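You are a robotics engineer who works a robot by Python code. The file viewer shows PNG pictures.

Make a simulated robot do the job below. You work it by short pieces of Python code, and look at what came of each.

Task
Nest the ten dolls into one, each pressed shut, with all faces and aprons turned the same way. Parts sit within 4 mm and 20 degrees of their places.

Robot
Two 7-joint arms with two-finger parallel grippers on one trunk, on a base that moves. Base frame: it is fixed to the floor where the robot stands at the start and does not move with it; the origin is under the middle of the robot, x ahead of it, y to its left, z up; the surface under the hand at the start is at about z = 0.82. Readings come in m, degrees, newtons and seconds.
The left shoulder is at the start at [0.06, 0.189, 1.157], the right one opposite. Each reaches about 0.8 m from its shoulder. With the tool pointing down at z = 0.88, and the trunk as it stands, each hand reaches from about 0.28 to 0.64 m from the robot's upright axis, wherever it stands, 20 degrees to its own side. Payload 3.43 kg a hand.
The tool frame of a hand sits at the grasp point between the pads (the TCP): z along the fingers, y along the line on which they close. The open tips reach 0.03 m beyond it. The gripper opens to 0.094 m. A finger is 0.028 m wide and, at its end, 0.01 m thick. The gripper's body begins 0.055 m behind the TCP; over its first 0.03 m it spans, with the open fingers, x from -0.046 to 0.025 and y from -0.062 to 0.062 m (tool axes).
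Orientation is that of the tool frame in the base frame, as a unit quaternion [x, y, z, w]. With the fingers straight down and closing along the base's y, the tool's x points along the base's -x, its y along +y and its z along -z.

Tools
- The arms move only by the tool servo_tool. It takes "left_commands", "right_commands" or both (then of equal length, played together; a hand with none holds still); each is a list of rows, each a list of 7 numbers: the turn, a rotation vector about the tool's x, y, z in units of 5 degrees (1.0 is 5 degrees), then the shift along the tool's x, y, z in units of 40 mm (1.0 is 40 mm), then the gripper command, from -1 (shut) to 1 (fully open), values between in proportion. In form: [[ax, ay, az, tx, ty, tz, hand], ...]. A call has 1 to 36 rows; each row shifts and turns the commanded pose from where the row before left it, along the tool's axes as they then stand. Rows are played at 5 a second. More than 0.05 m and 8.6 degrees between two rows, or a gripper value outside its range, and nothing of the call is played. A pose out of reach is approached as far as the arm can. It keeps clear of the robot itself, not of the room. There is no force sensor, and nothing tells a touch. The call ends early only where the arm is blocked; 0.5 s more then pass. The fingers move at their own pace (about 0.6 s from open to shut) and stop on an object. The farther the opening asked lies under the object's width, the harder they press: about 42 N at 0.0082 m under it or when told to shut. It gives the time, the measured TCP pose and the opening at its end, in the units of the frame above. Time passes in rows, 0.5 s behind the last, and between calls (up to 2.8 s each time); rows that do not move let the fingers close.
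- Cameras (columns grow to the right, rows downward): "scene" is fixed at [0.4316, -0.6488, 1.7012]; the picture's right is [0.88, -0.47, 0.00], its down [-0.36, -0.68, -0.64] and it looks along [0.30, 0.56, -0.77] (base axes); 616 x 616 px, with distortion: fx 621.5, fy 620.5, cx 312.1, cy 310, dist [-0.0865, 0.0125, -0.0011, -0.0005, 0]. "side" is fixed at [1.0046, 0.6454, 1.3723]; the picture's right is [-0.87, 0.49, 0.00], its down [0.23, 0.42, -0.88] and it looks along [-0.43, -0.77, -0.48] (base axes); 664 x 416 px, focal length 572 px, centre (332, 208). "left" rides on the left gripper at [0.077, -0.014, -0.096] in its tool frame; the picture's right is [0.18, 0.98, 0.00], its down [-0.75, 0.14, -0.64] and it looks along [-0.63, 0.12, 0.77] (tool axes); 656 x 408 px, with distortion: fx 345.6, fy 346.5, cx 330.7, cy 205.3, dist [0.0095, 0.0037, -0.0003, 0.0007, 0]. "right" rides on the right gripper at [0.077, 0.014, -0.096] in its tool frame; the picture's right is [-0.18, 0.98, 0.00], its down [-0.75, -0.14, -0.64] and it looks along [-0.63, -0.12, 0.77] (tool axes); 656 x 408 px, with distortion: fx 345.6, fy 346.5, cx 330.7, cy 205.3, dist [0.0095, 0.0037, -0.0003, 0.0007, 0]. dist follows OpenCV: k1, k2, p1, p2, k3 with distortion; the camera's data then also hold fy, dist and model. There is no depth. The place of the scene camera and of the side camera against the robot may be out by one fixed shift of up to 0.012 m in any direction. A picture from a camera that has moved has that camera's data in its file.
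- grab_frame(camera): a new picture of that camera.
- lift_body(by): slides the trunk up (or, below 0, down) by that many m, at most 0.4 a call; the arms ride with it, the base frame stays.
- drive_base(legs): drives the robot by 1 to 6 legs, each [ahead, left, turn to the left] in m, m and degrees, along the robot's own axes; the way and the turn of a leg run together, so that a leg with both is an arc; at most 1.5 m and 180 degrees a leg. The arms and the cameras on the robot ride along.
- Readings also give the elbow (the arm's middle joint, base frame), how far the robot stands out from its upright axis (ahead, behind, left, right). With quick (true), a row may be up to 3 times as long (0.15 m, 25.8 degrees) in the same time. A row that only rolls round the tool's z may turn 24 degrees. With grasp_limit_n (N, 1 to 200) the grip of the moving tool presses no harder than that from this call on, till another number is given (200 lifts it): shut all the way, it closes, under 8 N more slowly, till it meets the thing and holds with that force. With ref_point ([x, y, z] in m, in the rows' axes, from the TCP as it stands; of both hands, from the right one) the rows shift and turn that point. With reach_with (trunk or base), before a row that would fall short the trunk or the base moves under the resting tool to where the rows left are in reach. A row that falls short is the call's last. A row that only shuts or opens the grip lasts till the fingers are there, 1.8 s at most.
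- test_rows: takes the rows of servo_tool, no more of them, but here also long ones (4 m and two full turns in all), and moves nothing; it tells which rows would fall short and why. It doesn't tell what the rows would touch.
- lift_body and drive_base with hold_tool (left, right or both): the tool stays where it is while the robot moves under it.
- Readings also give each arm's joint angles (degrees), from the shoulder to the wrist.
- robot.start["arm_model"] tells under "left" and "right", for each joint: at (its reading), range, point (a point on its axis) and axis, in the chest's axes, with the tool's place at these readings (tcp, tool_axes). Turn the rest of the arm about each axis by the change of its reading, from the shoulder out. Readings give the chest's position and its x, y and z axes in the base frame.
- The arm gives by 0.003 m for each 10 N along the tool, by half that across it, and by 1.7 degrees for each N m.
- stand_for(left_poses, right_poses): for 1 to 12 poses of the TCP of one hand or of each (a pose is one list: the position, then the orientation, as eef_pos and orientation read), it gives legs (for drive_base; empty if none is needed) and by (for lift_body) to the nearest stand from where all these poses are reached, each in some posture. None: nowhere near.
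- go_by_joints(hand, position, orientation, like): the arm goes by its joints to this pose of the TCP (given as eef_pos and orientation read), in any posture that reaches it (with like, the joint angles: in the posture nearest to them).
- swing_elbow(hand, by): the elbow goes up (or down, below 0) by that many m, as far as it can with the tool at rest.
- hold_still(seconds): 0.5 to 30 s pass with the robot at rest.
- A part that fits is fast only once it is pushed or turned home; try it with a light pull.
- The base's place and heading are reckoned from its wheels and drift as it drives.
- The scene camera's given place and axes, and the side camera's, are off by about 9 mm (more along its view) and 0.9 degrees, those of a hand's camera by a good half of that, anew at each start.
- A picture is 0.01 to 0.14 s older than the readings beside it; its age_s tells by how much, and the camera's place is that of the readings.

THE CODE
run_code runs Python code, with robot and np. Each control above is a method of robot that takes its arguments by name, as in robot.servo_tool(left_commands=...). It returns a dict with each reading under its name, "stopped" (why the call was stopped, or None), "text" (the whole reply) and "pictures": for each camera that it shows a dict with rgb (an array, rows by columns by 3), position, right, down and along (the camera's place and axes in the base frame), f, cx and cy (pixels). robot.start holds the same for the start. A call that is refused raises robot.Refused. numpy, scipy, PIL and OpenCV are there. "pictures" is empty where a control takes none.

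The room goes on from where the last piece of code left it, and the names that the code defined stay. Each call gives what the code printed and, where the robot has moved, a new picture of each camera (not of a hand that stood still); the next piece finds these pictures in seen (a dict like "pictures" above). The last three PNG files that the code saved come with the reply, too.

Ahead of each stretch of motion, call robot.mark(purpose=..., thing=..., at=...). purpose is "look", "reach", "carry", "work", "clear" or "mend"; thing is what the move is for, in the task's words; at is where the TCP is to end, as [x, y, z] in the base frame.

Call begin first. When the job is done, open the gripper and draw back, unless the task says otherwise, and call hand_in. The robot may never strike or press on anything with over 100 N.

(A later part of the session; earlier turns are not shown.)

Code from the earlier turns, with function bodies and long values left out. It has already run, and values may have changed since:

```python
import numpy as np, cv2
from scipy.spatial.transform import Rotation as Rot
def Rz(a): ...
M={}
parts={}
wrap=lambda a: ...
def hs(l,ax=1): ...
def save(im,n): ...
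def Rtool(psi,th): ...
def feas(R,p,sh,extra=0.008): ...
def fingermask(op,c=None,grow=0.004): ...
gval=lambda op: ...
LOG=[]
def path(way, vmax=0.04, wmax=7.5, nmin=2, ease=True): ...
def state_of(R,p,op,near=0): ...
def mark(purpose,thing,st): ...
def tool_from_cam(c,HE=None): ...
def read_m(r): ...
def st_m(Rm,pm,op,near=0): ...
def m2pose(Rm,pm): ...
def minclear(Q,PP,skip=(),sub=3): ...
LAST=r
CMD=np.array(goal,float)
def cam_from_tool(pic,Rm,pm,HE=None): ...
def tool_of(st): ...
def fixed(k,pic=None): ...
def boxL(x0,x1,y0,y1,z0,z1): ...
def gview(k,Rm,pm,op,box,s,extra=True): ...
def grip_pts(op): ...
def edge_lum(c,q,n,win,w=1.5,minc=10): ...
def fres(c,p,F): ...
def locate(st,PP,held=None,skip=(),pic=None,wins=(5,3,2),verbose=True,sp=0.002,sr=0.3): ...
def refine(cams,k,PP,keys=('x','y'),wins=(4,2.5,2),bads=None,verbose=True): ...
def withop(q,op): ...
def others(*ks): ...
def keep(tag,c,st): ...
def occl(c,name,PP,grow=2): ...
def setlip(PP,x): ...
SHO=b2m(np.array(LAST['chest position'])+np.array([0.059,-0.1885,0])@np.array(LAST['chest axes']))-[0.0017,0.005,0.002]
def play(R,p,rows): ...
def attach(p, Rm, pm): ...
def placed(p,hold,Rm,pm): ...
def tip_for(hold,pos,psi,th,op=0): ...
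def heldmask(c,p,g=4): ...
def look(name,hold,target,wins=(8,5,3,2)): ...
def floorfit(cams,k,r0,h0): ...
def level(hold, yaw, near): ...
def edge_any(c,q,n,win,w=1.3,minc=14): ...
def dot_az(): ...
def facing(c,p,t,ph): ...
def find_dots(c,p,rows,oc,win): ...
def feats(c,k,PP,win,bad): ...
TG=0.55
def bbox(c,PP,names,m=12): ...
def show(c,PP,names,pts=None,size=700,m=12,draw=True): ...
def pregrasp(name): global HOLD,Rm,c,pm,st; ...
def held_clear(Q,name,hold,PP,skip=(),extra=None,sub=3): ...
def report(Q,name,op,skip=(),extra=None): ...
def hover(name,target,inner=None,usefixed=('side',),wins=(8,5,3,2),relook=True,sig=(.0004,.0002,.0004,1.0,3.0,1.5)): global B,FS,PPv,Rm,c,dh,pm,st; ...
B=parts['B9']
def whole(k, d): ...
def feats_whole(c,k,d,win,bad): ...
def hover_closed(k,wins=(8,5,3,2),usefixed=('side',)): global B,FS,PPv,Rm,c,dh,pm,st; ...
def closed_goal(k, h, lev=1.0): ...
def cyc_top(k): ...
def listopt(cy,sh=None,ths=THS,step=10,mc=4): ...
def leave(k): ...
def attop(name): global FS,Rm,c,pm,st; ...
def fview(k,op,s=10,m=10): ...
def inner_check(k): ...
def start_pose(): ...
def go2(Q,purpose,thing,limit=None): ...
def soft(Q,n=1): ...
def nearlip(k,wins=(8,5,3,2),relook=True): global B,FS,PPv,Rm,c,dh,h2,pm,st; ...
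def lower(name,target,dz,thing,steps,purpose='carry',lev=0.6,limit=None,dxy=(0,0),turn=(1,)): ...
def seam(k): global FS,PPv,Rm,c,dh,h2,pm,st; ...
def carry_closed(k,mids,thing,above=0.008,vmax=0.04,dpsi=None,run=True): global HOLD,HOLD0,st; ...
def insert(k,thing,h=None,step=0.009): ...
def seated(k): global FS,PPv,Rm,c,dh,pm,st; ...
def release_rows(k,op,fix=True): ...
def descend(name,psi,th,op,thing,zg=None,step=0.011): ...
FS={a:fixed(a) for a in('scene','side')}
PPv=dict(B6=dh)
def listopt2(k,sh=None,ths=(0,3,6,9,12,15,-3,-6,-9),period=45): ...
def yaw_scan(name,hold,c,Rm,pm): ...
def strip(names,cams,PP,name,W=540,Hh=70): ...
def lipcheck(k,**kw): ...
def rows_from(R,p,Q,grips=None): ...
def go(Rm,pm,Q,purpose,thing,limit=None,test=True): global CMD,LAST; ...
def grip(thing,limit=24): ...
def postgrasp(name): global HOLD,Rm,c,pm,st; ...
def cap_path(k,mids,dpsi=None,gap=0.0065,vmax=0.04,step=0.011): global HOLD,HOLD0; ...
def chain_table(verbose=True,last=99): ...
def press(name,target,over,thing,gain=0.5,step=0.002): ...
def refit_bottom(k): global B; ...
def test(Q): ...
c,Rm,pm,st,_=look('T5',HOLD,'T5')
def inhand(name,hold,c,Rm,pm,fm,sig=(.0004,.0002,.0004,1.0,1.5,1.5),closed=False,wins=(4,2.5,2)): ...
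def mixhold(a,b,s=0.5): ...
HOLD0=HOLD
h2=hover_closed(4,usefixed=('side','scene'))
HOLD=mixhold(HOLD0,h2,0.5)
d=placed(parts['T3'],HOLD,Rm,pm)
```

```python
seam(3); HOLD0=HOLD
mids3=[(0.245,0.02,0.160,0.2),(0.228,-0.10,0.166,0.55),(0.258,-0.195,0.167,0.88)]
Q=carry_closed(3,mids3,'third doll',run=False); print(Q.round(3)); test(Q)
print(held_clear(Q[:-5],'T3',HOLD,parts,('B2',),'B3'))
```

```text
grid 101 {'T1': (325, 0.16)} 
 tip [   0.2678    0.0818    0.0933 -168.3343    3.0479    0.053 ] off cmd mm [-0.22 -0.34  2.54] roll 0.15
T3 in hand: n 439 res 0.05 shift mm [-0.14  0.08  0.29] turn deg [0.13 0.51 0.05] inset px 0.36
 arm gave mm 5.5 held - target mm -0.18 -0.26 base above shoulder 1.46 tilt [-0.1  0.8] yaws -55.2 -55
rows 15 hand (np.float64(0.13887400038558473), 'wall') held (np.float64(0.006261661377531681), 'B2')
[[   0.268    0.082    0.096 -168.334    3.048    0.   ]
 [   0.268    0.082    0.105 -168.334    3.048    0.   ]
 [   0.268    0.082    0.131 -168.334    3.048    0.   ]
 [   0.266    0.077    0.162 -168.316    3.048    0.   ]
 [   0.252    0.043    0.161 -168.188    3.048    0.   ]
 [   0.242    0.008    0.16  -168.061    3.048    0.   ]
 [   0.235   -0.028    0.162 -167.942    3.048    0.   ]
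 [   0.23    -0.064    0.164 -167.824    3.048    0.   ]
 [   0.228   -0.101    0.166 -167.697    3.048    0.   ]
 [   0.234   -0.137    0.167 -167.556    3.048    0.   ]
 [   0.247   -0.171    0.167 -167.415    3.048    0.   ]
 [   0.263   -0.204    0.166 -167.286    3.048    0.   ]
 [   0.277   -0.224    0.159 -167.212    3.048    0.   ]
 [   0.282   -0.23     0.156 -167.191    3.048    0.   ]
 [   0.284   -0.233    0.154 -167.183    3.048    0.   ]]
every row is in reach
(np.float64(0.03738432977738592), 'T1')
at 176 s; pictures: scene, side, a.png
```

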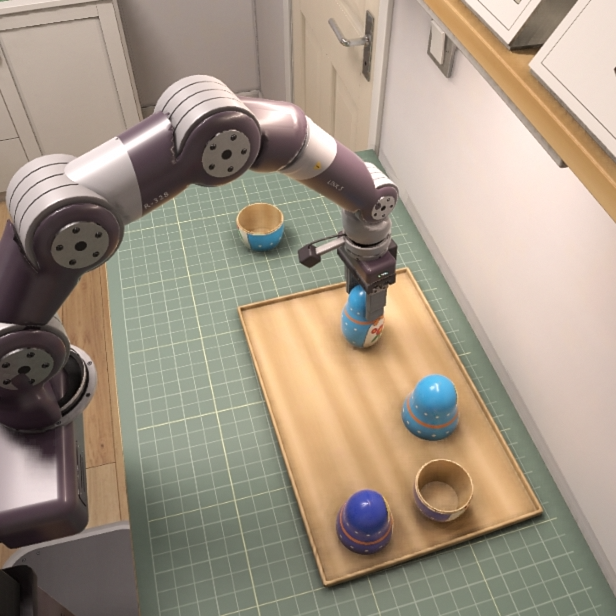

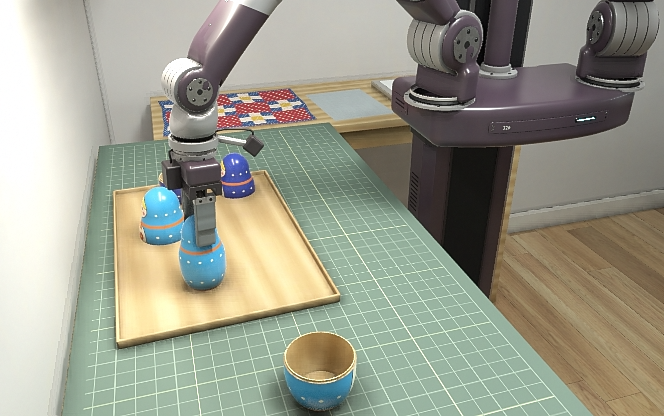

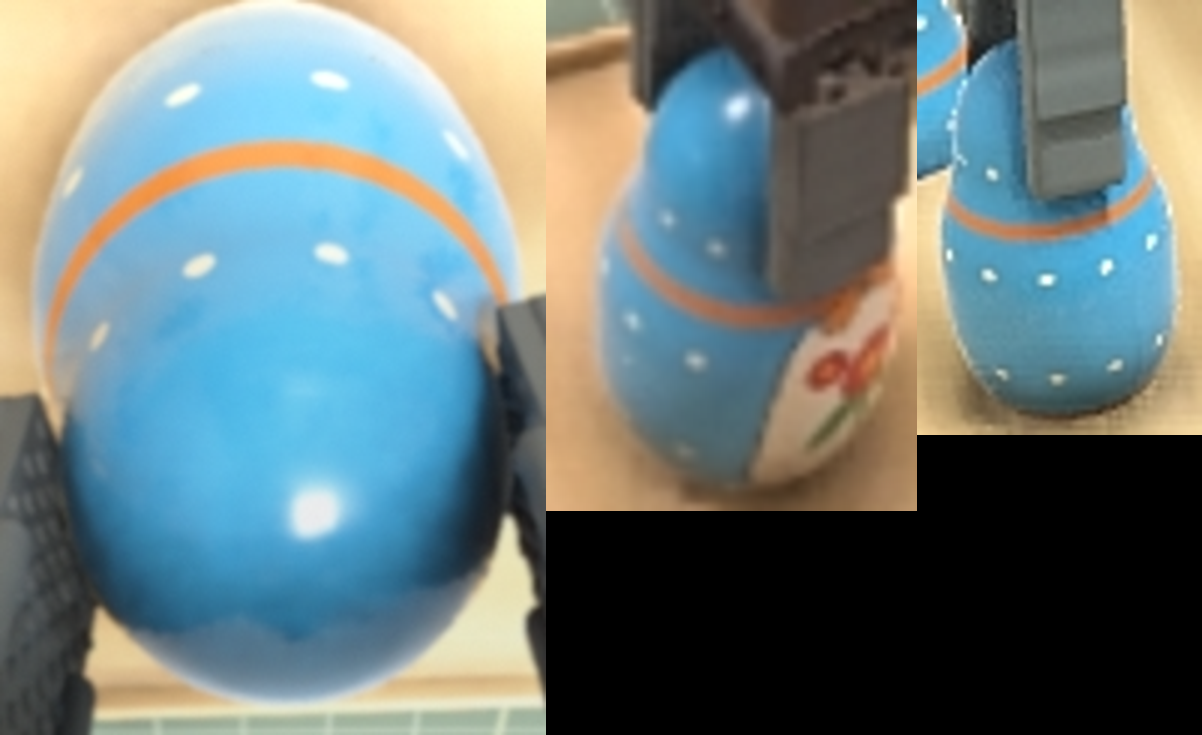

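```python
HOLD=(HOLD[0]-HOLD[1][:,2]*0.0015,HOLD[1]); HOLD0=HOLD
mids3=[(0.25,0.02,0.168,0.2),(0.238,-0.10,0.169,0.55),(0.26,-0.195,0.168,0.88)]
Q=carry_closed(3,mids3,'third doll',run=False,vmax=0.036); print(held_clear(Q[:-5],'T3',HOLD,parts,('B2',),'B3'))
r=carry_closed(3,mids3,'third doll',vmax=0.036)
```

```text
rows 16 hand (np.float64(0.13886568441861774), 'wall') held (np.float64(0.006261661377531681), 'B2')
(np.float64(0.029405852239725958), 'T1')
rows 16 hand (np.float64(0.13886568441861774), 'wall') held (np.float64(0.006261661377531681), 'B2')
chain start [0.268  0.0819 0.0871] cmd [0.268  0.0822 0.0877]
t 180.0 took 4.2 rows 16 still [] stopped None open 0.053 read-cmd mm [2.4 5.1 1.5] [0.35 0.16] q [111.3, 40.1, 18.3, 65.3, 2.1, 53.5, -35.4] chest z 1.1581
at 180 s; pictures: scene, right, side
```

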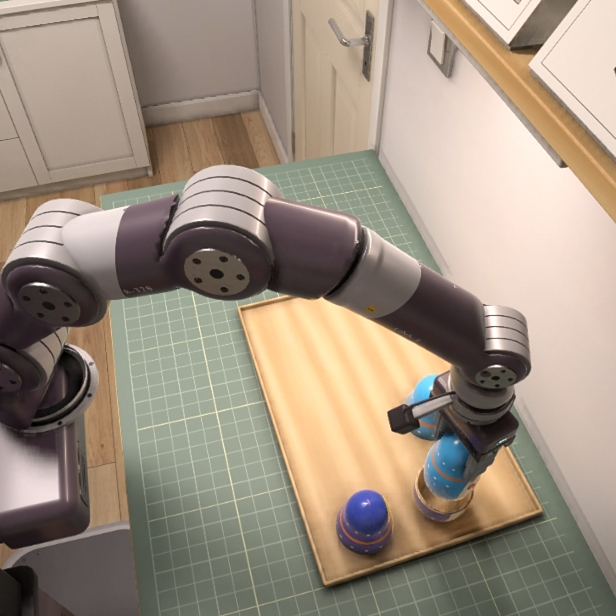

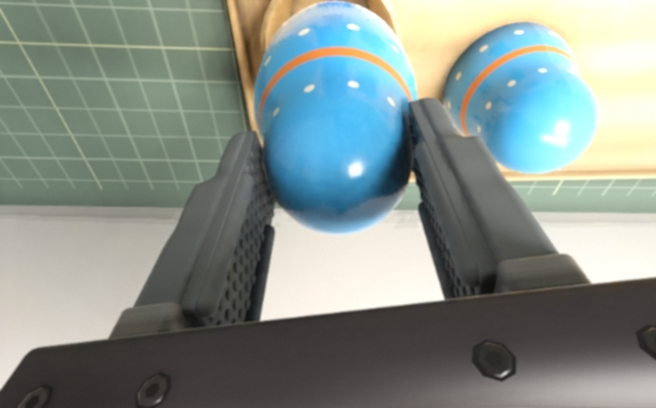

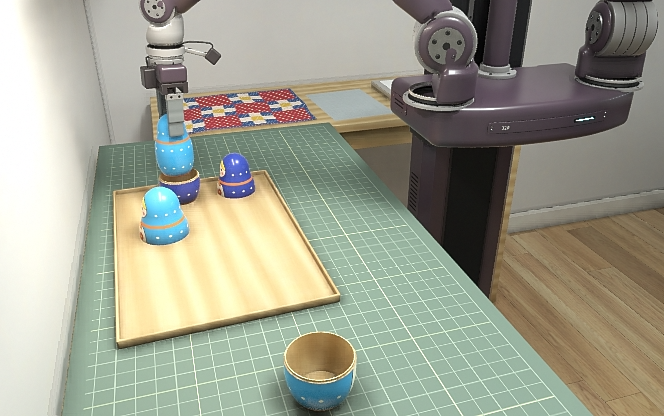

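```python
h2=hover_closed(3,usefixed=('side','scene'))
strip(['B3','B2'],[FS['scene'],FS['side']],{a:PPv[a] for a in ('B3','B2')},'b.png',720,110)
```

```text
grid 209 {'T1': (281, 0.17)} 
 tip [   0.2849   -0.2316    0.1561 -167.1648    3.1475    0.053 ] off cmd mm [0.61 1.22 0.26] roll -0.1
T3 in hand: n 430 res 0.05 shift mm [-0.56 -0.1  -0.16] turn deg [-0.16  0.31  0.32] inset px -0.23
B2 n 18 res 0.28 {'x': 2.01, 'y': 0.88}
 held - target mm 0.82 1.3 base above table 63.22 tilt [0.  0.5] yaws -54.3 -54
at 180 s; pictures: a.png, b.png
```

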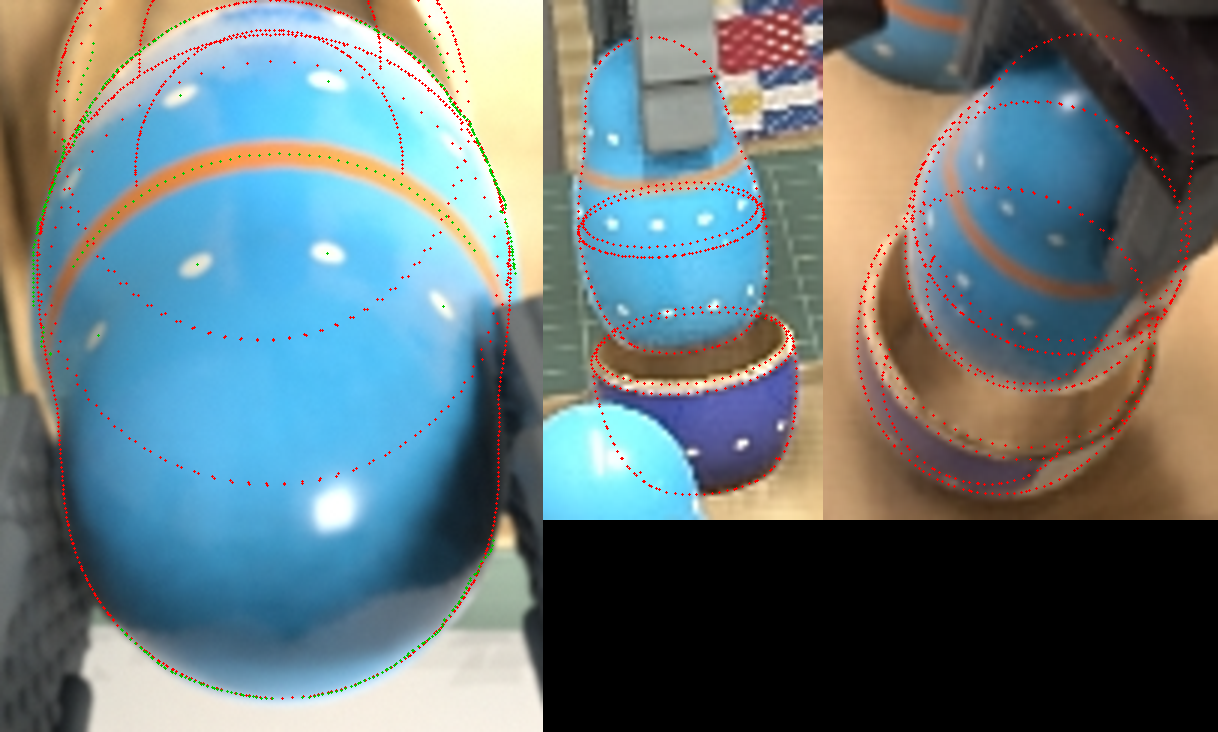

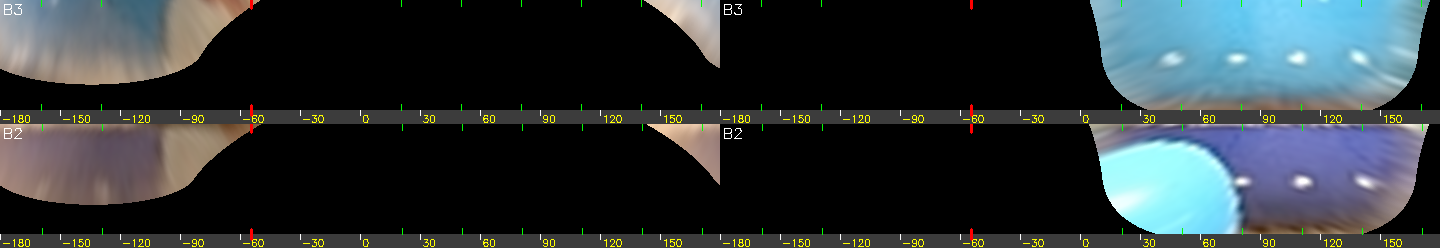

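```python
HOLD=mixhold(HOLD0,h2,0.5); HOLD=(HOLD[0],HOLD[1]@Rz(-1.3)); parts['B2'].update(x=parts['B2']['x']+0.0003,y=parts['B2']['y']+0.0003)
r=insert(3,'third doll',h=0.0043)
```

```text
goal [   0.2841   -0.2327    0.0973 -165.7223    3.3712    0.    ] drop mm 58.8 xy mm [-0.8  -1.12]
hand (np.float64(0.1392903345007891), 'wall')
seen - chain mm [0.11 1.18 0.39]
t 182.1 took 2.1 rows 9 still [] stopped None open 0.0532 read-cmd mm [0.7 3.5 2.8] [ 0.38 -0.28] q [111.7, 44.8, 21.2, 64.6, 2.4, 46.7, -37.7] chest z 1.1581
at 182 s; pictures: scene, right, side
```

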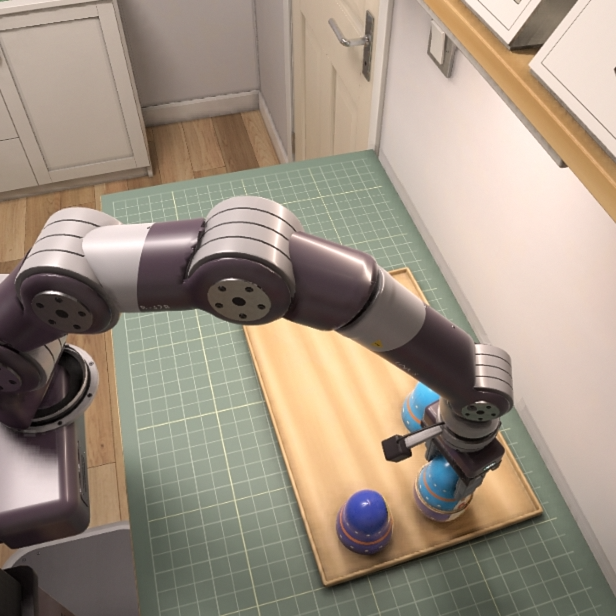

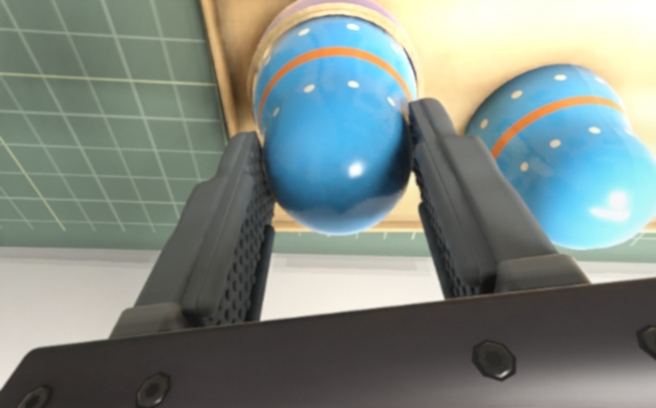

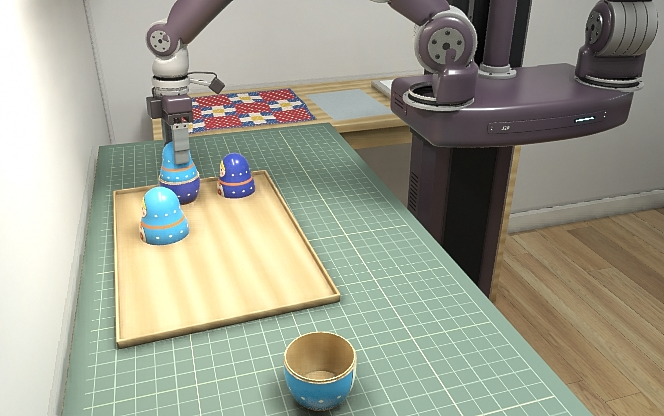

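```python
seated(3); refit_bottom(3)
print(LAST['text'][:1500])
for dz in (0.0,0.08,0.11,0.14):
    print('trunk +',dz); sh=SHO+[0,0,dz]
    listopt2(2,sh=sh); listopt2(1,sh=sh)
```

```text
grid 160 {'T1': (242, 0.11)} 
 tip [   0.2826   -0.2333    0.0973 -165.6913    3.0312    0.0532] off cmd mm [-1.55 -0.62  0.08] roll -0.09
 held - target mm -2.02 -0.88 base above table 4.39 tilt [-0.1  0.5] yaws -54.0 -54
B2 seen off mm [-1.05 -0.71] [107] held - seen -0.96 -0.18
time: 182.1
left_eef_pos: [0.109, 0.2471, 1.0908]
left_orientation: [-0.63, 0.777, 0.001, 0.0]
left_opening: 0.0941
left_joint angles: [-13.8, 7.5, 17.9, 104.5, 0.0, 50.1, 13.8]
left_elbow: [0.0076, 0.0384, 1.4446]
right_eef_pos: [0.7528, -0.4223, 0.9481]
right_orientation: [-0.022, 0.999, 0.0, 0.027]
right_opening: 0.0532
right_joint angles: [111.7, 44.8, 21.2, 64.6, 2.4, 46.7, -37.7]
right_elbow: [0.5492, -0.2965, 1.3032]
right joints allow a turn about the tool's z of: [210.0, -130.0]
trunk travel left (down, up): [-0.729, 0.261]
robot x, y, heading: [0.1264, -0.1661, 78.3]
stands out: [0.448, 0.256, 0.266, 0.711]
chest position: [0.1279, -0.1655, 1.1581]
chest axes: [[0.2065, 0.9784, 0.0002], [-0.9784, 0.2065, 0.0018], [0.0017, -0.0006, 1.0]]
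trunk + 0.0
T2 [0, -53, -178]
T1 [0, -177]
trunk + 0.08
T2 [0, -53, -178]
T1 [0, -177]
   65.5 6 [-112, 19] 67/wal 258/wal
   110.5 9 [-68, 67] 88/wal 248/wal
   -114.5 -6 [67, -160] 81/wal 252/wal
   -69.5 -9 [111, -112] 88/wal 248/wal
trunk + 0.11
T2 [0, -53, -178]
   66.6 3 [-87, -146, 19] 24/B2 71/wal 260/wal
   111.6 3 [-42, -102, 64] 24/B2 100/wal 255/wal
   156.6 -3 [3, -54, 107] 243/wal 127/wal 225/wal
   -113.4 -3 [92, 33, -160] 24/B2 128/wal 249/wal
   -68.4 -3 [137, 77, -115] 24/B2 124/wal 255/wal
   -23.4 3 [-176, 125, -72] 199/wal 127/wal 268/wal
T1 [0, -177]
   20.5 3 [-155, -26] 31/wal 268/wal
   65.5 3 [-110, 19] 70/wal 257/wal
   110.5 6 [-67, 65] 87/wal 251/wal
   -159.5 -3 [24, 153] 87/wal 215/wal
   -114.5 -3 [69, -160] 84/wal 249/wal
   -69.5 -6 [112, -114] 87/wal 251/wal
trunk + 0.14
T2 [0, -53, -178]
   21.6 0 [-131, 168, -26] 194/wal 97/wal 264/wal
   66.6 0 [-86, -146, 18] 25/B2 79/wal 258/wal
   111.6 0 [-41, -101, 63] 23/B2 104/wal 258/wal
   156.6 0 [3, -56, 108] 249/wal 129/wal 220/wal
   -158.4 0 [48, -11, 153] 249/wal 134/wal 209/wal
   -113.4 0 [93, 33, -161] 25/B2 134/wal 247/wal
   -68.4 0 [138, 78, -116] 23/B2 128/wal 258/wal
   -23.4 0 [-176, 123, -71] 206/wal 129/wal 264/wal
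T1 [0, -177]
   20.5 3 [-155, -26] 31/wal 268/wal
   65.5 3 [-110, 19] 70/wal 257/wal
   110.5 3 [-65, 64] 87/wal 255/wal
   155.5 -3 [-19, 107] 87/wal 225/wal
   -159.5 -3 [24, 153] 87/wal 215/wal
   -114.5 -3 [69, -160] 84/wal 249/wal
   -69.5 -3 [114, -115] 87/wal 255/wal
   -24.5 3 [160, -72] 44/wal 268/wal
at 182 s; pictures: a.png
```

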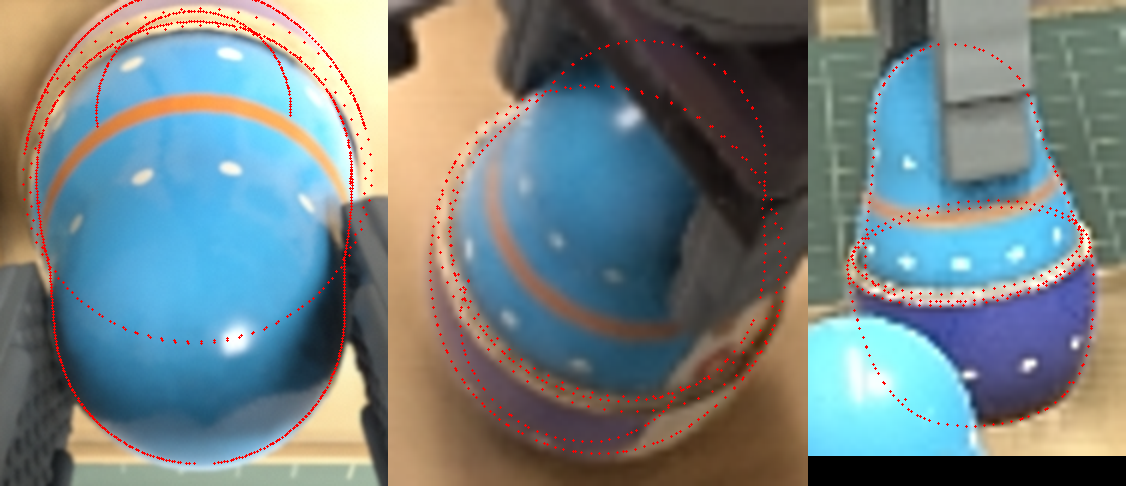

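```python
cs=M['scene']; print([a for a in dir(cs) if not a.startswith('_')])
for px in ([420,3],[612,215]):
    try:
        d=cs.ray(np.array([px],float))[0]
    except Exception as e:
        print(e); break
    print([ (round(0.468-dd,2),(cs.C+d*((0.468-dd-cs.C[0])/d[0]))[1:].round(3)) for dd in (0.05,0.1,0.15,0.2,0.25)])
print(cs.C)
```

```text
['C', 'R', 'cx', 'cy', 'dist', 'fx', 'fy', 'img', 'onz', 'proj', 'ray']
[(0.42, array([0.337, 0.453])), (0.37, array([0.232, 0.504])), (0.32, array([0.126, 0.555])), (0.27, array([0.02 , 0.606])), (0.22, array([-0.086,  0.657]))]
[(0.42, array([-0.164,  0.464])), (0.37, array([-0.208,  0.514])), (0.32, array([-0.252,  0.564])), (0.27, array([-0.296,  0.613])), (0.22, array([-0.34 ,  0.663]))]
[ 0.0124 -0.5201  0.8674]
at 182 s; pictures: none, as the robot has not moved
```

```python
B2old=dict(parts['B2'])
parts['B2'].update(x=(parts['B2']['x']+B['x'])/2,y=(parts['B2']['y']+B['y'])/2)
rows,a=release_rows(3,0.066,fix=True); print(np.array(rows)[:, :3]-st[:3])
leave(3)
p=parts['T2']; psi,th=-113.4,0; op=1.5*p['R']+0.012
h=np.array([p['x'],p['y'],p['z']+p['H']+0.014,psi,th,op])
way=[a,a+[0,0,.044,0,0,0],[0.228,-0.237,0.146,-140,1.5,op],[0.177,-0.240,0.122,-118,0,op],h]
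Q=np.vstack([rows,soft(path(way))]); print(len(Q),Q.round(3)); print(minclear(Q,parts,('T3',)), minclear(Q[5:],parts,('B2',)))
assert minclear(Q[5:],parts,('B2',))[0]>0.008
r=go(Rm,pm,Q,'reach','second doll top half')
```

```text
[[0.0011 0.0004 0.    ]
 [0.0011 0.0004 0.    ]
 [0.0011 0.0004 0.    ]]
15 [[   0.284   -0.233    0.097 -165.691    3.031    0.   ]
 [   0.284   -0.233    0.097 -165.691    3.031    0.   ]
 [   0.284   -0.233    0.097 -165.691    3.031    0.066]
 [   0.284   -0.233    0.109 -165.691    3.031    0.066]
 [   0.284   -0.233    0.134 -165.691    3.031    0.066]
 [   0.272   -0.234    0.144 -160.361    2.722    0.068]
 [   0.258   -0.235    0.145 -153.669    2.329    0.07 ]
 [   0.243   -0.236    0.146 -146.977    1.93     0.072]
 [   0.229   -0.237    0.146 -140.286    1.518    0.072]
 [   0.213   -0.238    0.144 -133.601    1.018    0.072]
 [   0.197   -0.239    0.137 -126.92     0.469    0.072]
 [   0.182   -0.24     0.127 -120.231    0.047    0.072]
 [   0.172   -0.24     0.114 -115.539    0.       0.072]
 [   0.17    -0.24     0.106 -114.042    0.       0.072]
 [   0.168   -0.24     0.103 -113.4      0.       0.072]]
(np.float64(0.027976796752613897), 'T2') (np.float64(0.02326230602522132), 'T3')
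t 185.6 took 3.5 rows 15 still [1, 2] stopped None open 0.072 read-cmd mm [2.4 3.1 1.7] [0.04 0.35] q [117.7, 25.8, 31.5, 86.7, 0.8, 35.7, -94.9] chest z 1.1581
at 186 s; pictures: scene, right, side
```

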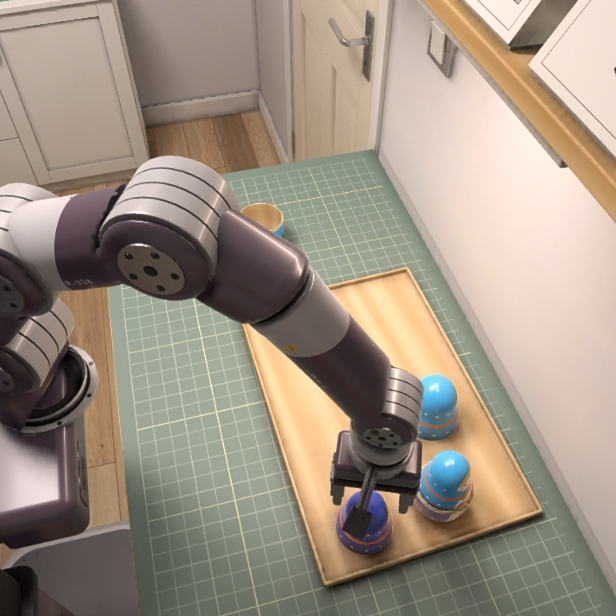

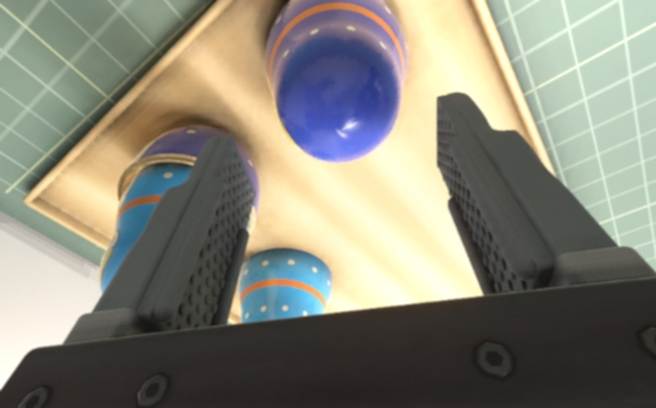

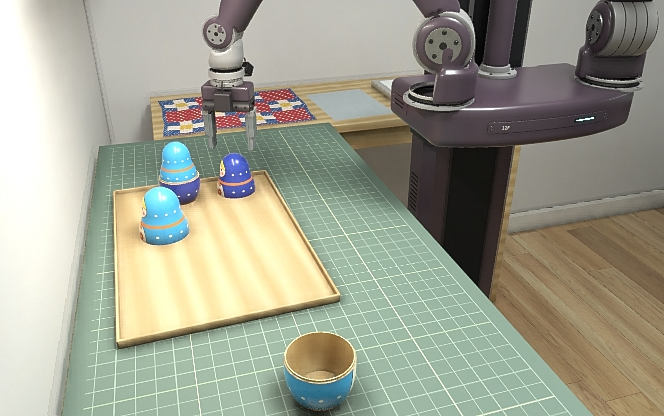

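```python
attop('T2')
strip(['T2'],[c,FS['side'],FS['scene']],parts,'b.png',540,120); _=inner_check(3)
```

```text
grid 143 {'T1': (158, 0.13), 'T3': (48, 0.47), 'B2': (22, 0.62)} 
 tip [   0.1693   -0.2404    0.1034 -113.5136    0.3341    0.072 ] off cmd mm [ 0.95 -0.04  0.44] roll -0.08
T2 n 311 res 0.24 {'x': -0.01, 'y': -0.1}
yaw -0.5919688494068418 dots 2 [-0.02  0.    0.26]
T3 n 156 res 0.09 {'x': 0.43, 'y': 0.75, 'z': -0.19}
at 186 s; pictures: a.png, b.png
```

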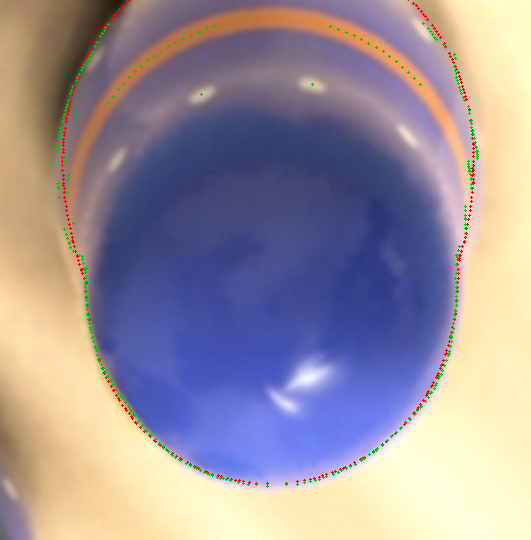

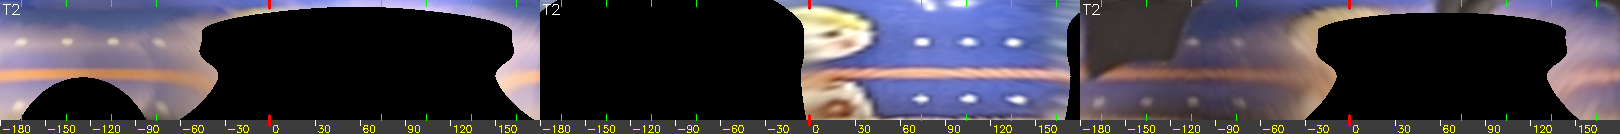

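```python
p=parts['T2']; g=np.array([p['x'],p['y'],p['z']+TG*p['H'],-113.1,0,op]); cl=minclear(np.array([g+[0,0,z,0,0,0] for z in (0,.02,.04)]),parts,('T2',)); print(cl); assert cl[0]>0.012
r=descend('T2',-113.1,0,op,'second doll top half')
```

```text
(np.float64(0.024569031310997747), 'B2')
clear (np.float64(0.024569031310997747), 'B2')
seen - chain mm [-0.03  0.27  0.99]
t 187.5 took 1.9 rows 7 still [] stopped None open 0.072 read-cmd mm [2.  3.1 1.7] [ 0.36 -0.05] q [117.6, 32.1, 34.1, 83.9, -0.1, 29.6, -94.5] chest z 1.1581
at 187 s; pictures: scene, right, side
```

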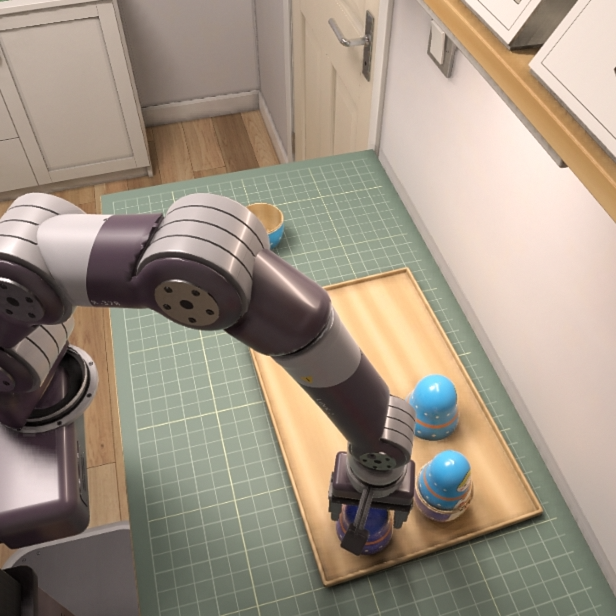

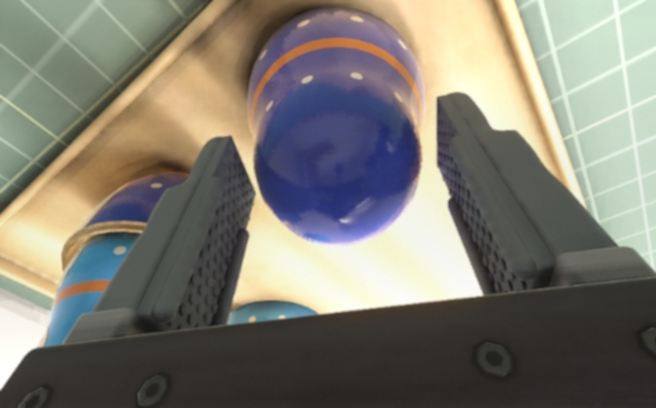

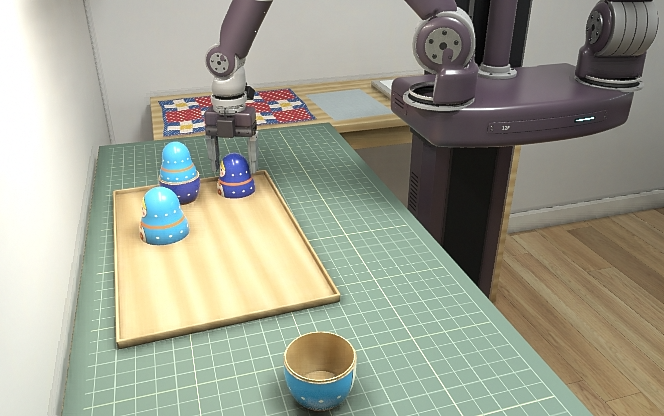

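```python
pregrasp('T2')
```

```text
grid 74 {'T1': (57, 0.22), 'T3': (78, 0.44), 'B2': (24, 0.87)} 
 tip [   0.1681   -0.2415    0.0513 -112.9717   -0.0531    0.072 ] off cmd mm [-0.29 -1.    0.21] roll 0.09
T2 n 483 res 0.31 {'x': 0.12, 'y': -0.16}
axis in tool mm [-0.94 -0.05 30.  ] tips at t 0.552
at 187 s; pictures: a.png
```

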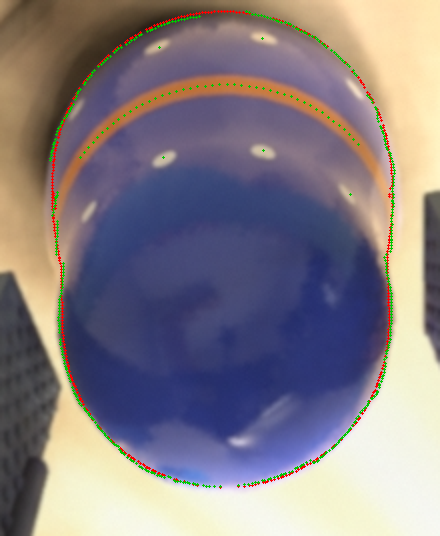

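```python
r=grip('second doll top half',30)
```

```text
t 188.2 took 0.7 rows 1 still [0] stopped None open 0.0593 read-cmd mm [1.8 3.3 1.9] [ 0.41 -0.15] q [117.5, 32.2, 34.0, 83.9, -0.2, 29.8, -94.4] chest z 1.1581
at 188 s; pictures: scene, right, side
```

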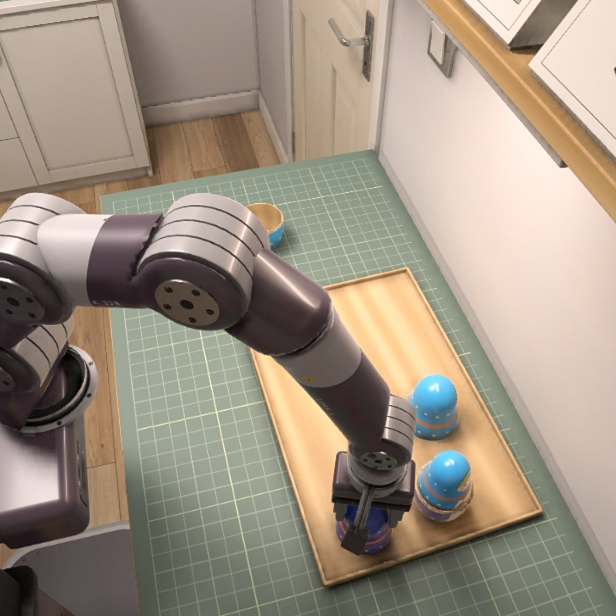

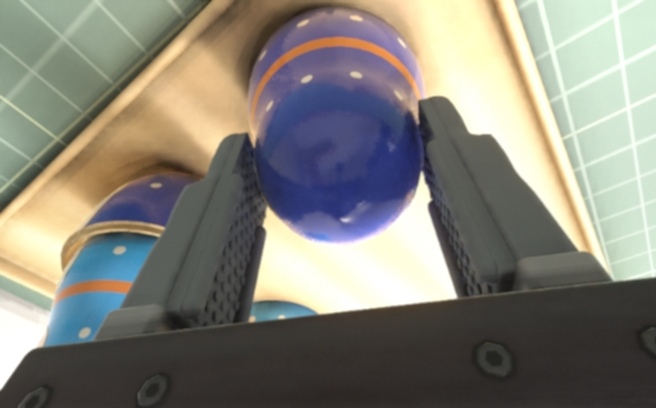

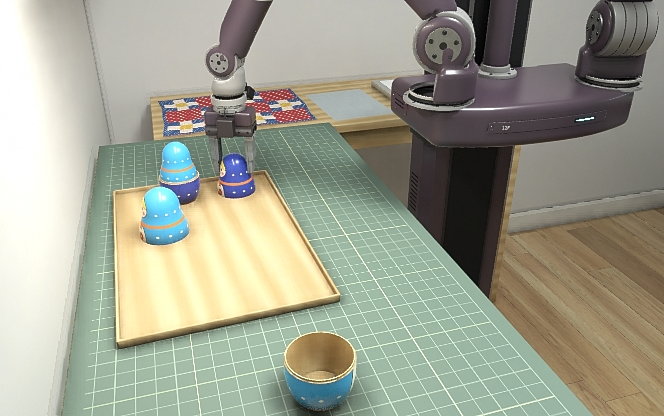

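```python
postgrasp('T2')
def margin(tip,psi,th,sh):
    R=Rtool(psi,th); p=np.array(tip)-0.03*R[:,2]
    ex=[e for e in np.arange(-0.02,0.08,0.002) if feas(R,p,sh,e)[0]]
    return round(max(ex)*1e3) if ex else None
B1=parts['B1']; B2=parts['B2']; T1=parts['T1']
crit=[('T2 over B2',(B2['x'],B2['y'],0.19),-166,0),('T2 on B2',(B2['x'],B2['y'],0.097),-166,0),('D2 over B1',(B1['x'],B1['y'],0.175),-291,0),('D2 in B1',(B1['x'],B1['y'],0.10),-291,0),
      ('T1 grasp',(T1['x'],T1['y'],0.055),65.5,3),('T1 over B1',(B1['x'],B1['y'],0.205),-111.5,3),('T1 on B1',(B1['x'],B1['y'],0.10),-111.5,3),('away',(B1['x']-.02,B1['y']-.03,0.22),-111.5,3)]
for dz in (0.12,0.14,0.15,0.16,0.18): print(dz,[(n,margin(t,ps,th,SHO+[0,0,dz])) for n,t,ps,th in crit])
```

```text
grid 90 {'T1': (40, 0.28), 'T3': (123, 0.49), 'B2': (34, 0.38)} 
 tip [   0.168    -0.2415    0.0515 -113.0058   -0.0423    0.0593] off cmd mm [-0.4  -0.97  0.48] roll 0.21
turn-in-grip candidates [(1, 116), (-14, 22), (17, 22)]
T2 in hand: n 360 res 0.08 shift mm [ 0.31  0.1  -0.08] turn deg [-0.1  -0.36 -0.59] inset px 0.15
base over table mm 0.36 tilt [0.4 0. ] yaw -0.0
0.12 [('T2 over B2', 28), ('T2 on B2', 46), ('D2 over B1', 2), ('D2 in B1', 14), ('T1 grasp', 28), ('T1 over B1', 16), ('T1 on B1', 32), ('away', 46)]
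0.14 [('T2 over B2', 34), ('T2 on B2', 46), ('D2 over B1', 8), ('D2 in B1', 14), ('T1 grasp', 26), ('T1 over B1', 22), ('T1 on B1', 32), ('away', 52)]
0.15 [('T2 over B2', 38), ('T2 on B2', 44), ('D2 over B1', 10), ('D2 in B1', 14), ('T1 grasp', 24), ('T1 over B1', 24), ('T1 on B1', 32), ('away', 56)]
0.16 [('T2 over B2', 40), ('T2 on B2', 44), ('D2 over B1', 10), ('D2 in B1', 14), ('T1 grasp', 22), ('T1 over B1', 26), ('T1 on B1', 30), ('away', 58)]
0.18 [('T2 over B2', 42), ('T2 on B2', 42), ('D2 over B1', 14), ('D2 in B1', 10), ('T1 grasp', 16), ('T1 over B1', 30), ('T1 on B1', 26), ('away', 62)]
at 188 s; pictures: a.png
```

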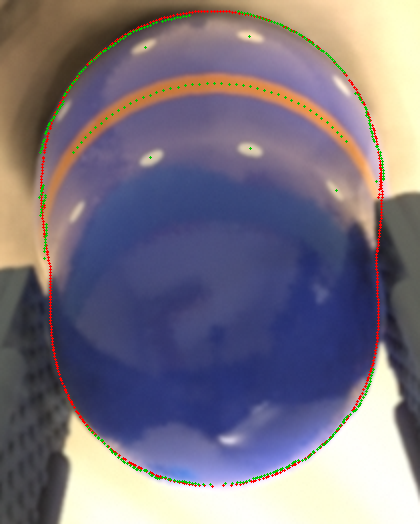

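```python
def lift(dz,purpose,thing):
    global LAST,CMD,SHO
    g=CMD.copy(); g[2]+=dz; mark(purpose,thing,g); t0=LAST['time']; z0=LAST['chest position'][2]; p0=np.array(LAST['right_eef_pos'])
    Rb=Rot.from_quat(LAST['right_orientation']).as_matrix()
    r=robot.lift_body(by=dz); real=r['chest position'][2]-z0
    LOG.append(([[0,0,0]+list(Rb.T@[0,0,real]/0.04)+[LOG[-1][0][-1][6]]],r,np.array([g]))); LAST=r; CMD=CMD+[0,0,real,0,0,0]; SHO=SHO+[0,0,real]
    print('t',r['time'],'took',round(r['time']-t0,1),'stopped',r['stopped'],'chest rose',round(real,4),'tcp moved',(np.array(r['right_eef_pos'])-p0).round(4),'open',r['right_opening'],'q',r['right_joint angles'])
    return r
r=lift(0.15,'carry','second doll top half')
```

```text
t 190.5 took 2.3 stopped None chest rose 0.147 tcp moved [0.0005 0.0003 0.1484] open 0.0593 q [117.5, 32.0, 33.9, 83.9, -0.2, 30.1, -94.4]
at 191 s; pictures: scene, right, left, side
```

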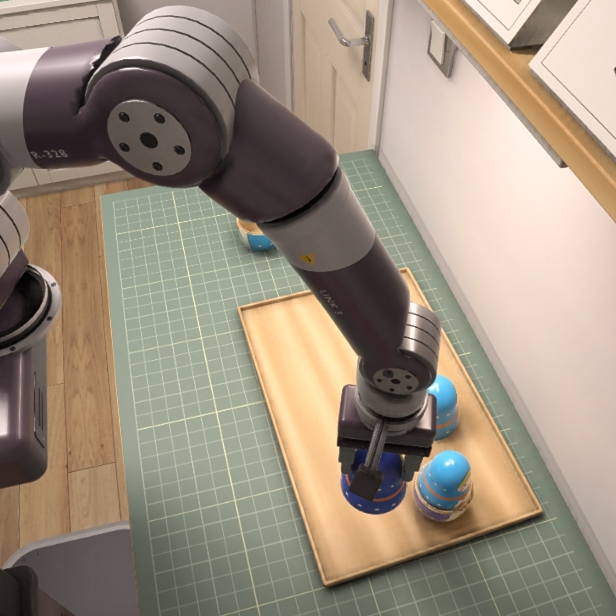

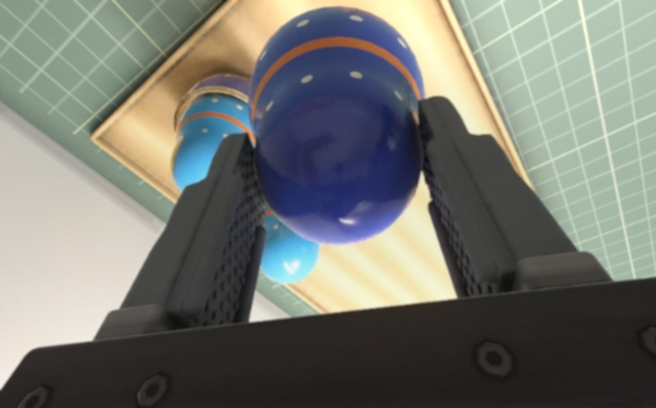

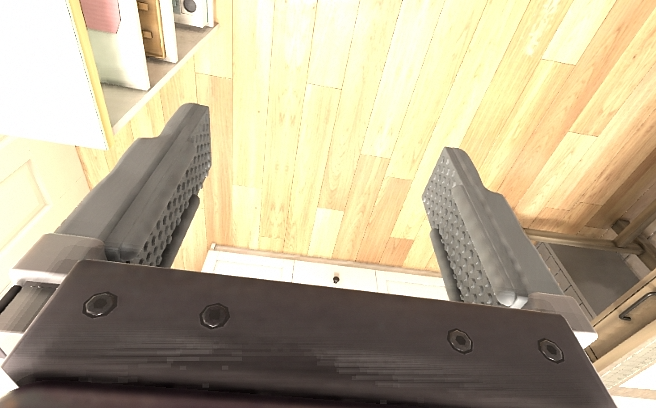

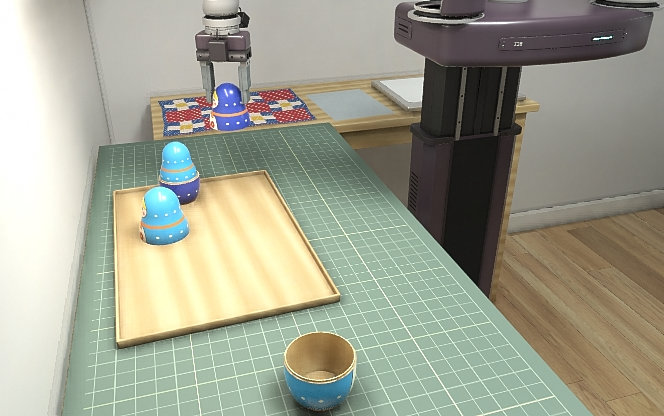

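```python
c,Rm,pm,st,_=look('T2',HOLD,'T2')
h2,pts=inhand('T2',HOLD,c,Rm,pm,fingermask(CMD[5],grow=.002))
Rc,pc=chain_table(True,14); print('chain',st_m(Rc,pc,0,st[3]))
pB,_=refine([c],'T3',parts,('x','y'),bads=[fingermask(CMD[5],grow=.002)|heldmask(c,placed(parts['T2'],HOLD,Rm,pm),3)])
```

```text
grid 351 {'T1': (58, 0.22), 'T3': (117, 0.42), 'B2': (37, 0.47)} 
 tip [   0.1682   -0.2412    0.2012 -113.0124   -0.0183    0.0593] off cmd mm [-0.16 -0.77  3.12] roll 0.06
T2 in hand: n 365 res 0.06 shift mm [ 0.13 -0.03 -0.3 ] turn deg [ 0.03 -0.68  0.22] inset px -0.35
T4 at lip        [ 0.8  0.2 -0.2] [ 0.03  0.23 -0.15]
doll 4 over      [ 0.7  0.5 -0.6] [0.02 0.07 0.05]
doll 4 in        [ 0.4 -0.2 -0.1] [-0.01 -0.01  0.23]
None over T3     [-1.5  0.1 -0.5] [ 0.04 -0.08  0.03]
None over T3     [-0.5 -1.3 -1.8] [ 0.12 -0.33  0.72]
T3 over T3       [-0.7 -1.  -1.7] [ 0.14 -0.27  0.72]
T3 at lip        [0.  0.5 0.4] [ 0.04 -0.17  0.09]
T3 at lip        [0.4 0.2 0.3] [-0.15  0.17 -0.03]
doll 3 over      [ 0.6  1.2 -0.1] [-0.02 -0.16 -0.04]
doll 3 in        [-0.8  0.3 -0.2] [-0.2   0.14 -0.02]
None over T2     [0.2 0.3 0.5] [ 0.08 -0.07 -0.13]
None over T2     [-0.1 -0.7  0.5] [ 0.06  0.04 -0.  ]
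T2 over T2       [-0.2 -0.6  0.8] [ 0.12  0.14 -0.04]
T2 over T2       [-0.1 -0.2  3.1] [ 0.08 -0.   -0.04]
chain [   0.1683   -0.241     0.1981 -112.9691   -0.0972    0.    ]
T3 n 96 res 0.2 {'x': 0.02, 'y': 0.63}
at 191 s; pictures: none, as the robot has not moved
```

```python
row=LOG[-1][0][0]; k_=0.1498/0.147
for i in (3,4,5): row[i]*=k_
CMD[2]+=0.0028; SHO[2]+=0.0028
def cap_high(k,mids,gap=0.0065,step=0.012,vmax=0.04,dpsi=None):
    global HOLD0
    name='T%d'%k; B=parts['B%d'%k]; HOLD0=HOLD
    d=wrap(B['yaw']-placed(parts[name],HOLD,Rm,pm)['yaw']) if dpsi is None else dpsi
    psi,th,roll=level(HOLD,B['yaw'],st[3]+d); th=st[4]+.6*(th-st[4]); a=withop(st,0); inner=parts['T%d'%(k+1)]; ztop=inner['z']+inner['H']
    g=tip_for(HOLD,[B['x'],B['y'],B['z']+B['H']+gap],psi,th); h=tip_for(HOLD,[B['x'],B['y'],ztop+0.005],psi,th)
    way=[a]+[[u,v,z,a[3]+s*(psi-a[3]),th,0] for u,v,z,s in mids]+[h]
    D=h[2]-g[2]; n=max(2,int(np.ceil((D-.0055)/step))); zs=np.r_[np.linspace(D,0.0055,n+1)[1:],0.0015,0]
    Q=np.vstack([path(way,vmax=vmax),[g+[0,0,z,0,0,0] for z in zs]])
    zb=Q[:,2]-(h[2]-ztop-0.005); off=np.hypot(Q[:,0]-g[0],Q[:,1]-g[1]); print('base over inner top, offset, psi left',[(int((z-ztop)*1e3),int(o*1e3),int(psi-q)) for z,o,q in zip(zb,off,Q[:,3])])
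    return Q
Q=cap_high(2,[(0.245,-0.236,0.196,0.7)]); print(Q[[0,-1]])
r=go2(Q,'carry','second doll top half')
```

```text
base over inner top, offset, psi left [(23, 110, -51), (23, 101, -47), (22, 88, -40), (21, 74, -33), (20, 60, -26), (19, 46, -20), (17, 31, -13), (12, 16, -6), (7, 5, -2), (5, 0, 0), (-6, 0, 0), (-17, 0, 0), (-29, 0, 0), (-40, 0, 0), (-51, 0, 0), (-63, 0, 0), (-67, 0, 0), (-68, 0, 0)]
[[   0.1724   -0.241     0.2012 -115.2216   -0.0398    0.    ]
 [   0.2825   -0.2332    0.1091 -166.9711   -0.2582    0.    ]]
seen - chain mm [-0.05 -0.19  0.35]
t 194.4 took 3.9 rows 18 still [] stopped None open 0.0593 read-cmd mm [3.1 4.1 2.7] [0.36 0.25] q [110.6, 65.5, 21.2, 52.1, -0.3, 41.0, -33.5] chest z 1.3051
at 194 s; pictures: scene, right, side
```

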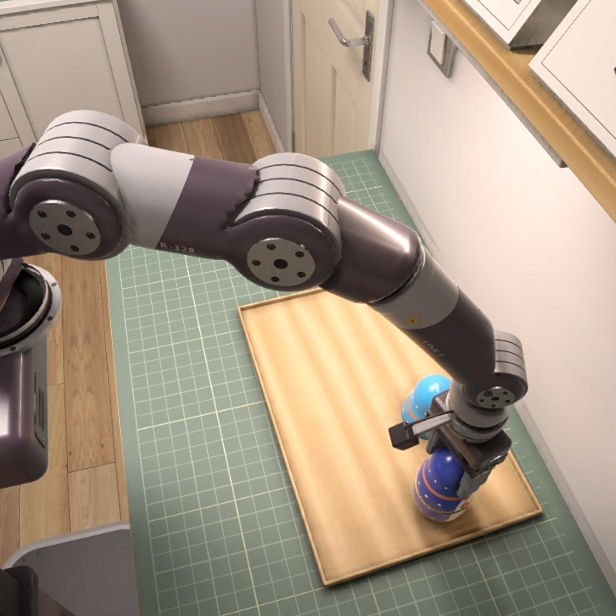

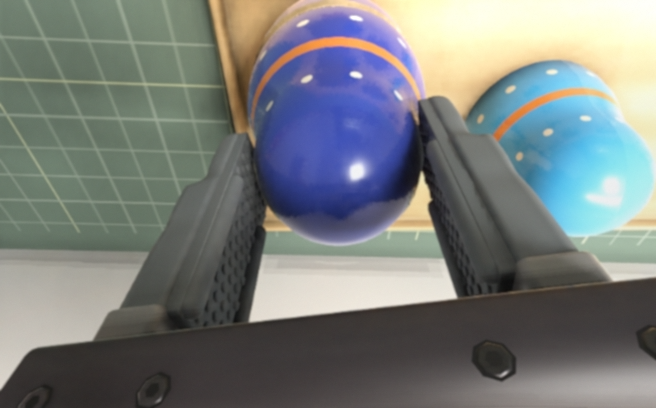

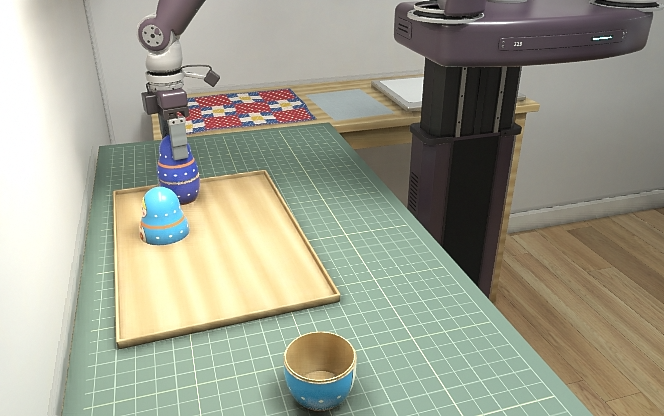

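```python
lipcheck(2)
d=placed(parts['T2'],HOLD,Rm,pm); print([round((d[a]-parts['B2'][a])*1e3,2) for a in 'xyz'])
save(hs([show(FS[a],PPv,['T2','B2'],size=700,m=5,draw=False) for a in FS]),'c.png')
```

```text
grid 178 {'T1': (244, 0.08)} 
 tip [   0.2835   -0.2324    0.1092 -166.9856   -0.1219    0.0593] off cmd mm [1.02 0.81 0.17] roll -0.23
T2 in hand: n 372 res 0.07 shift mm [ 0.05  0.11 -0.06] turn deg [ 0.55 -0.08  0.45] inset px 0.31
B2 seen off mm [-0.47 -0.23] [69]
 held - target mm 1.26 0.34 base above shoulder 6.73 tilt [-0.7 -0.5] yaws -54.5 -54
turn-in-grip candidates [(0, 113), (-15, -17), (15, -17)]
[np.float64(1.17), np.float64(0.66), np.float64(58.04)]
at 194 s; pictures: a.png, b.png, c.png
```

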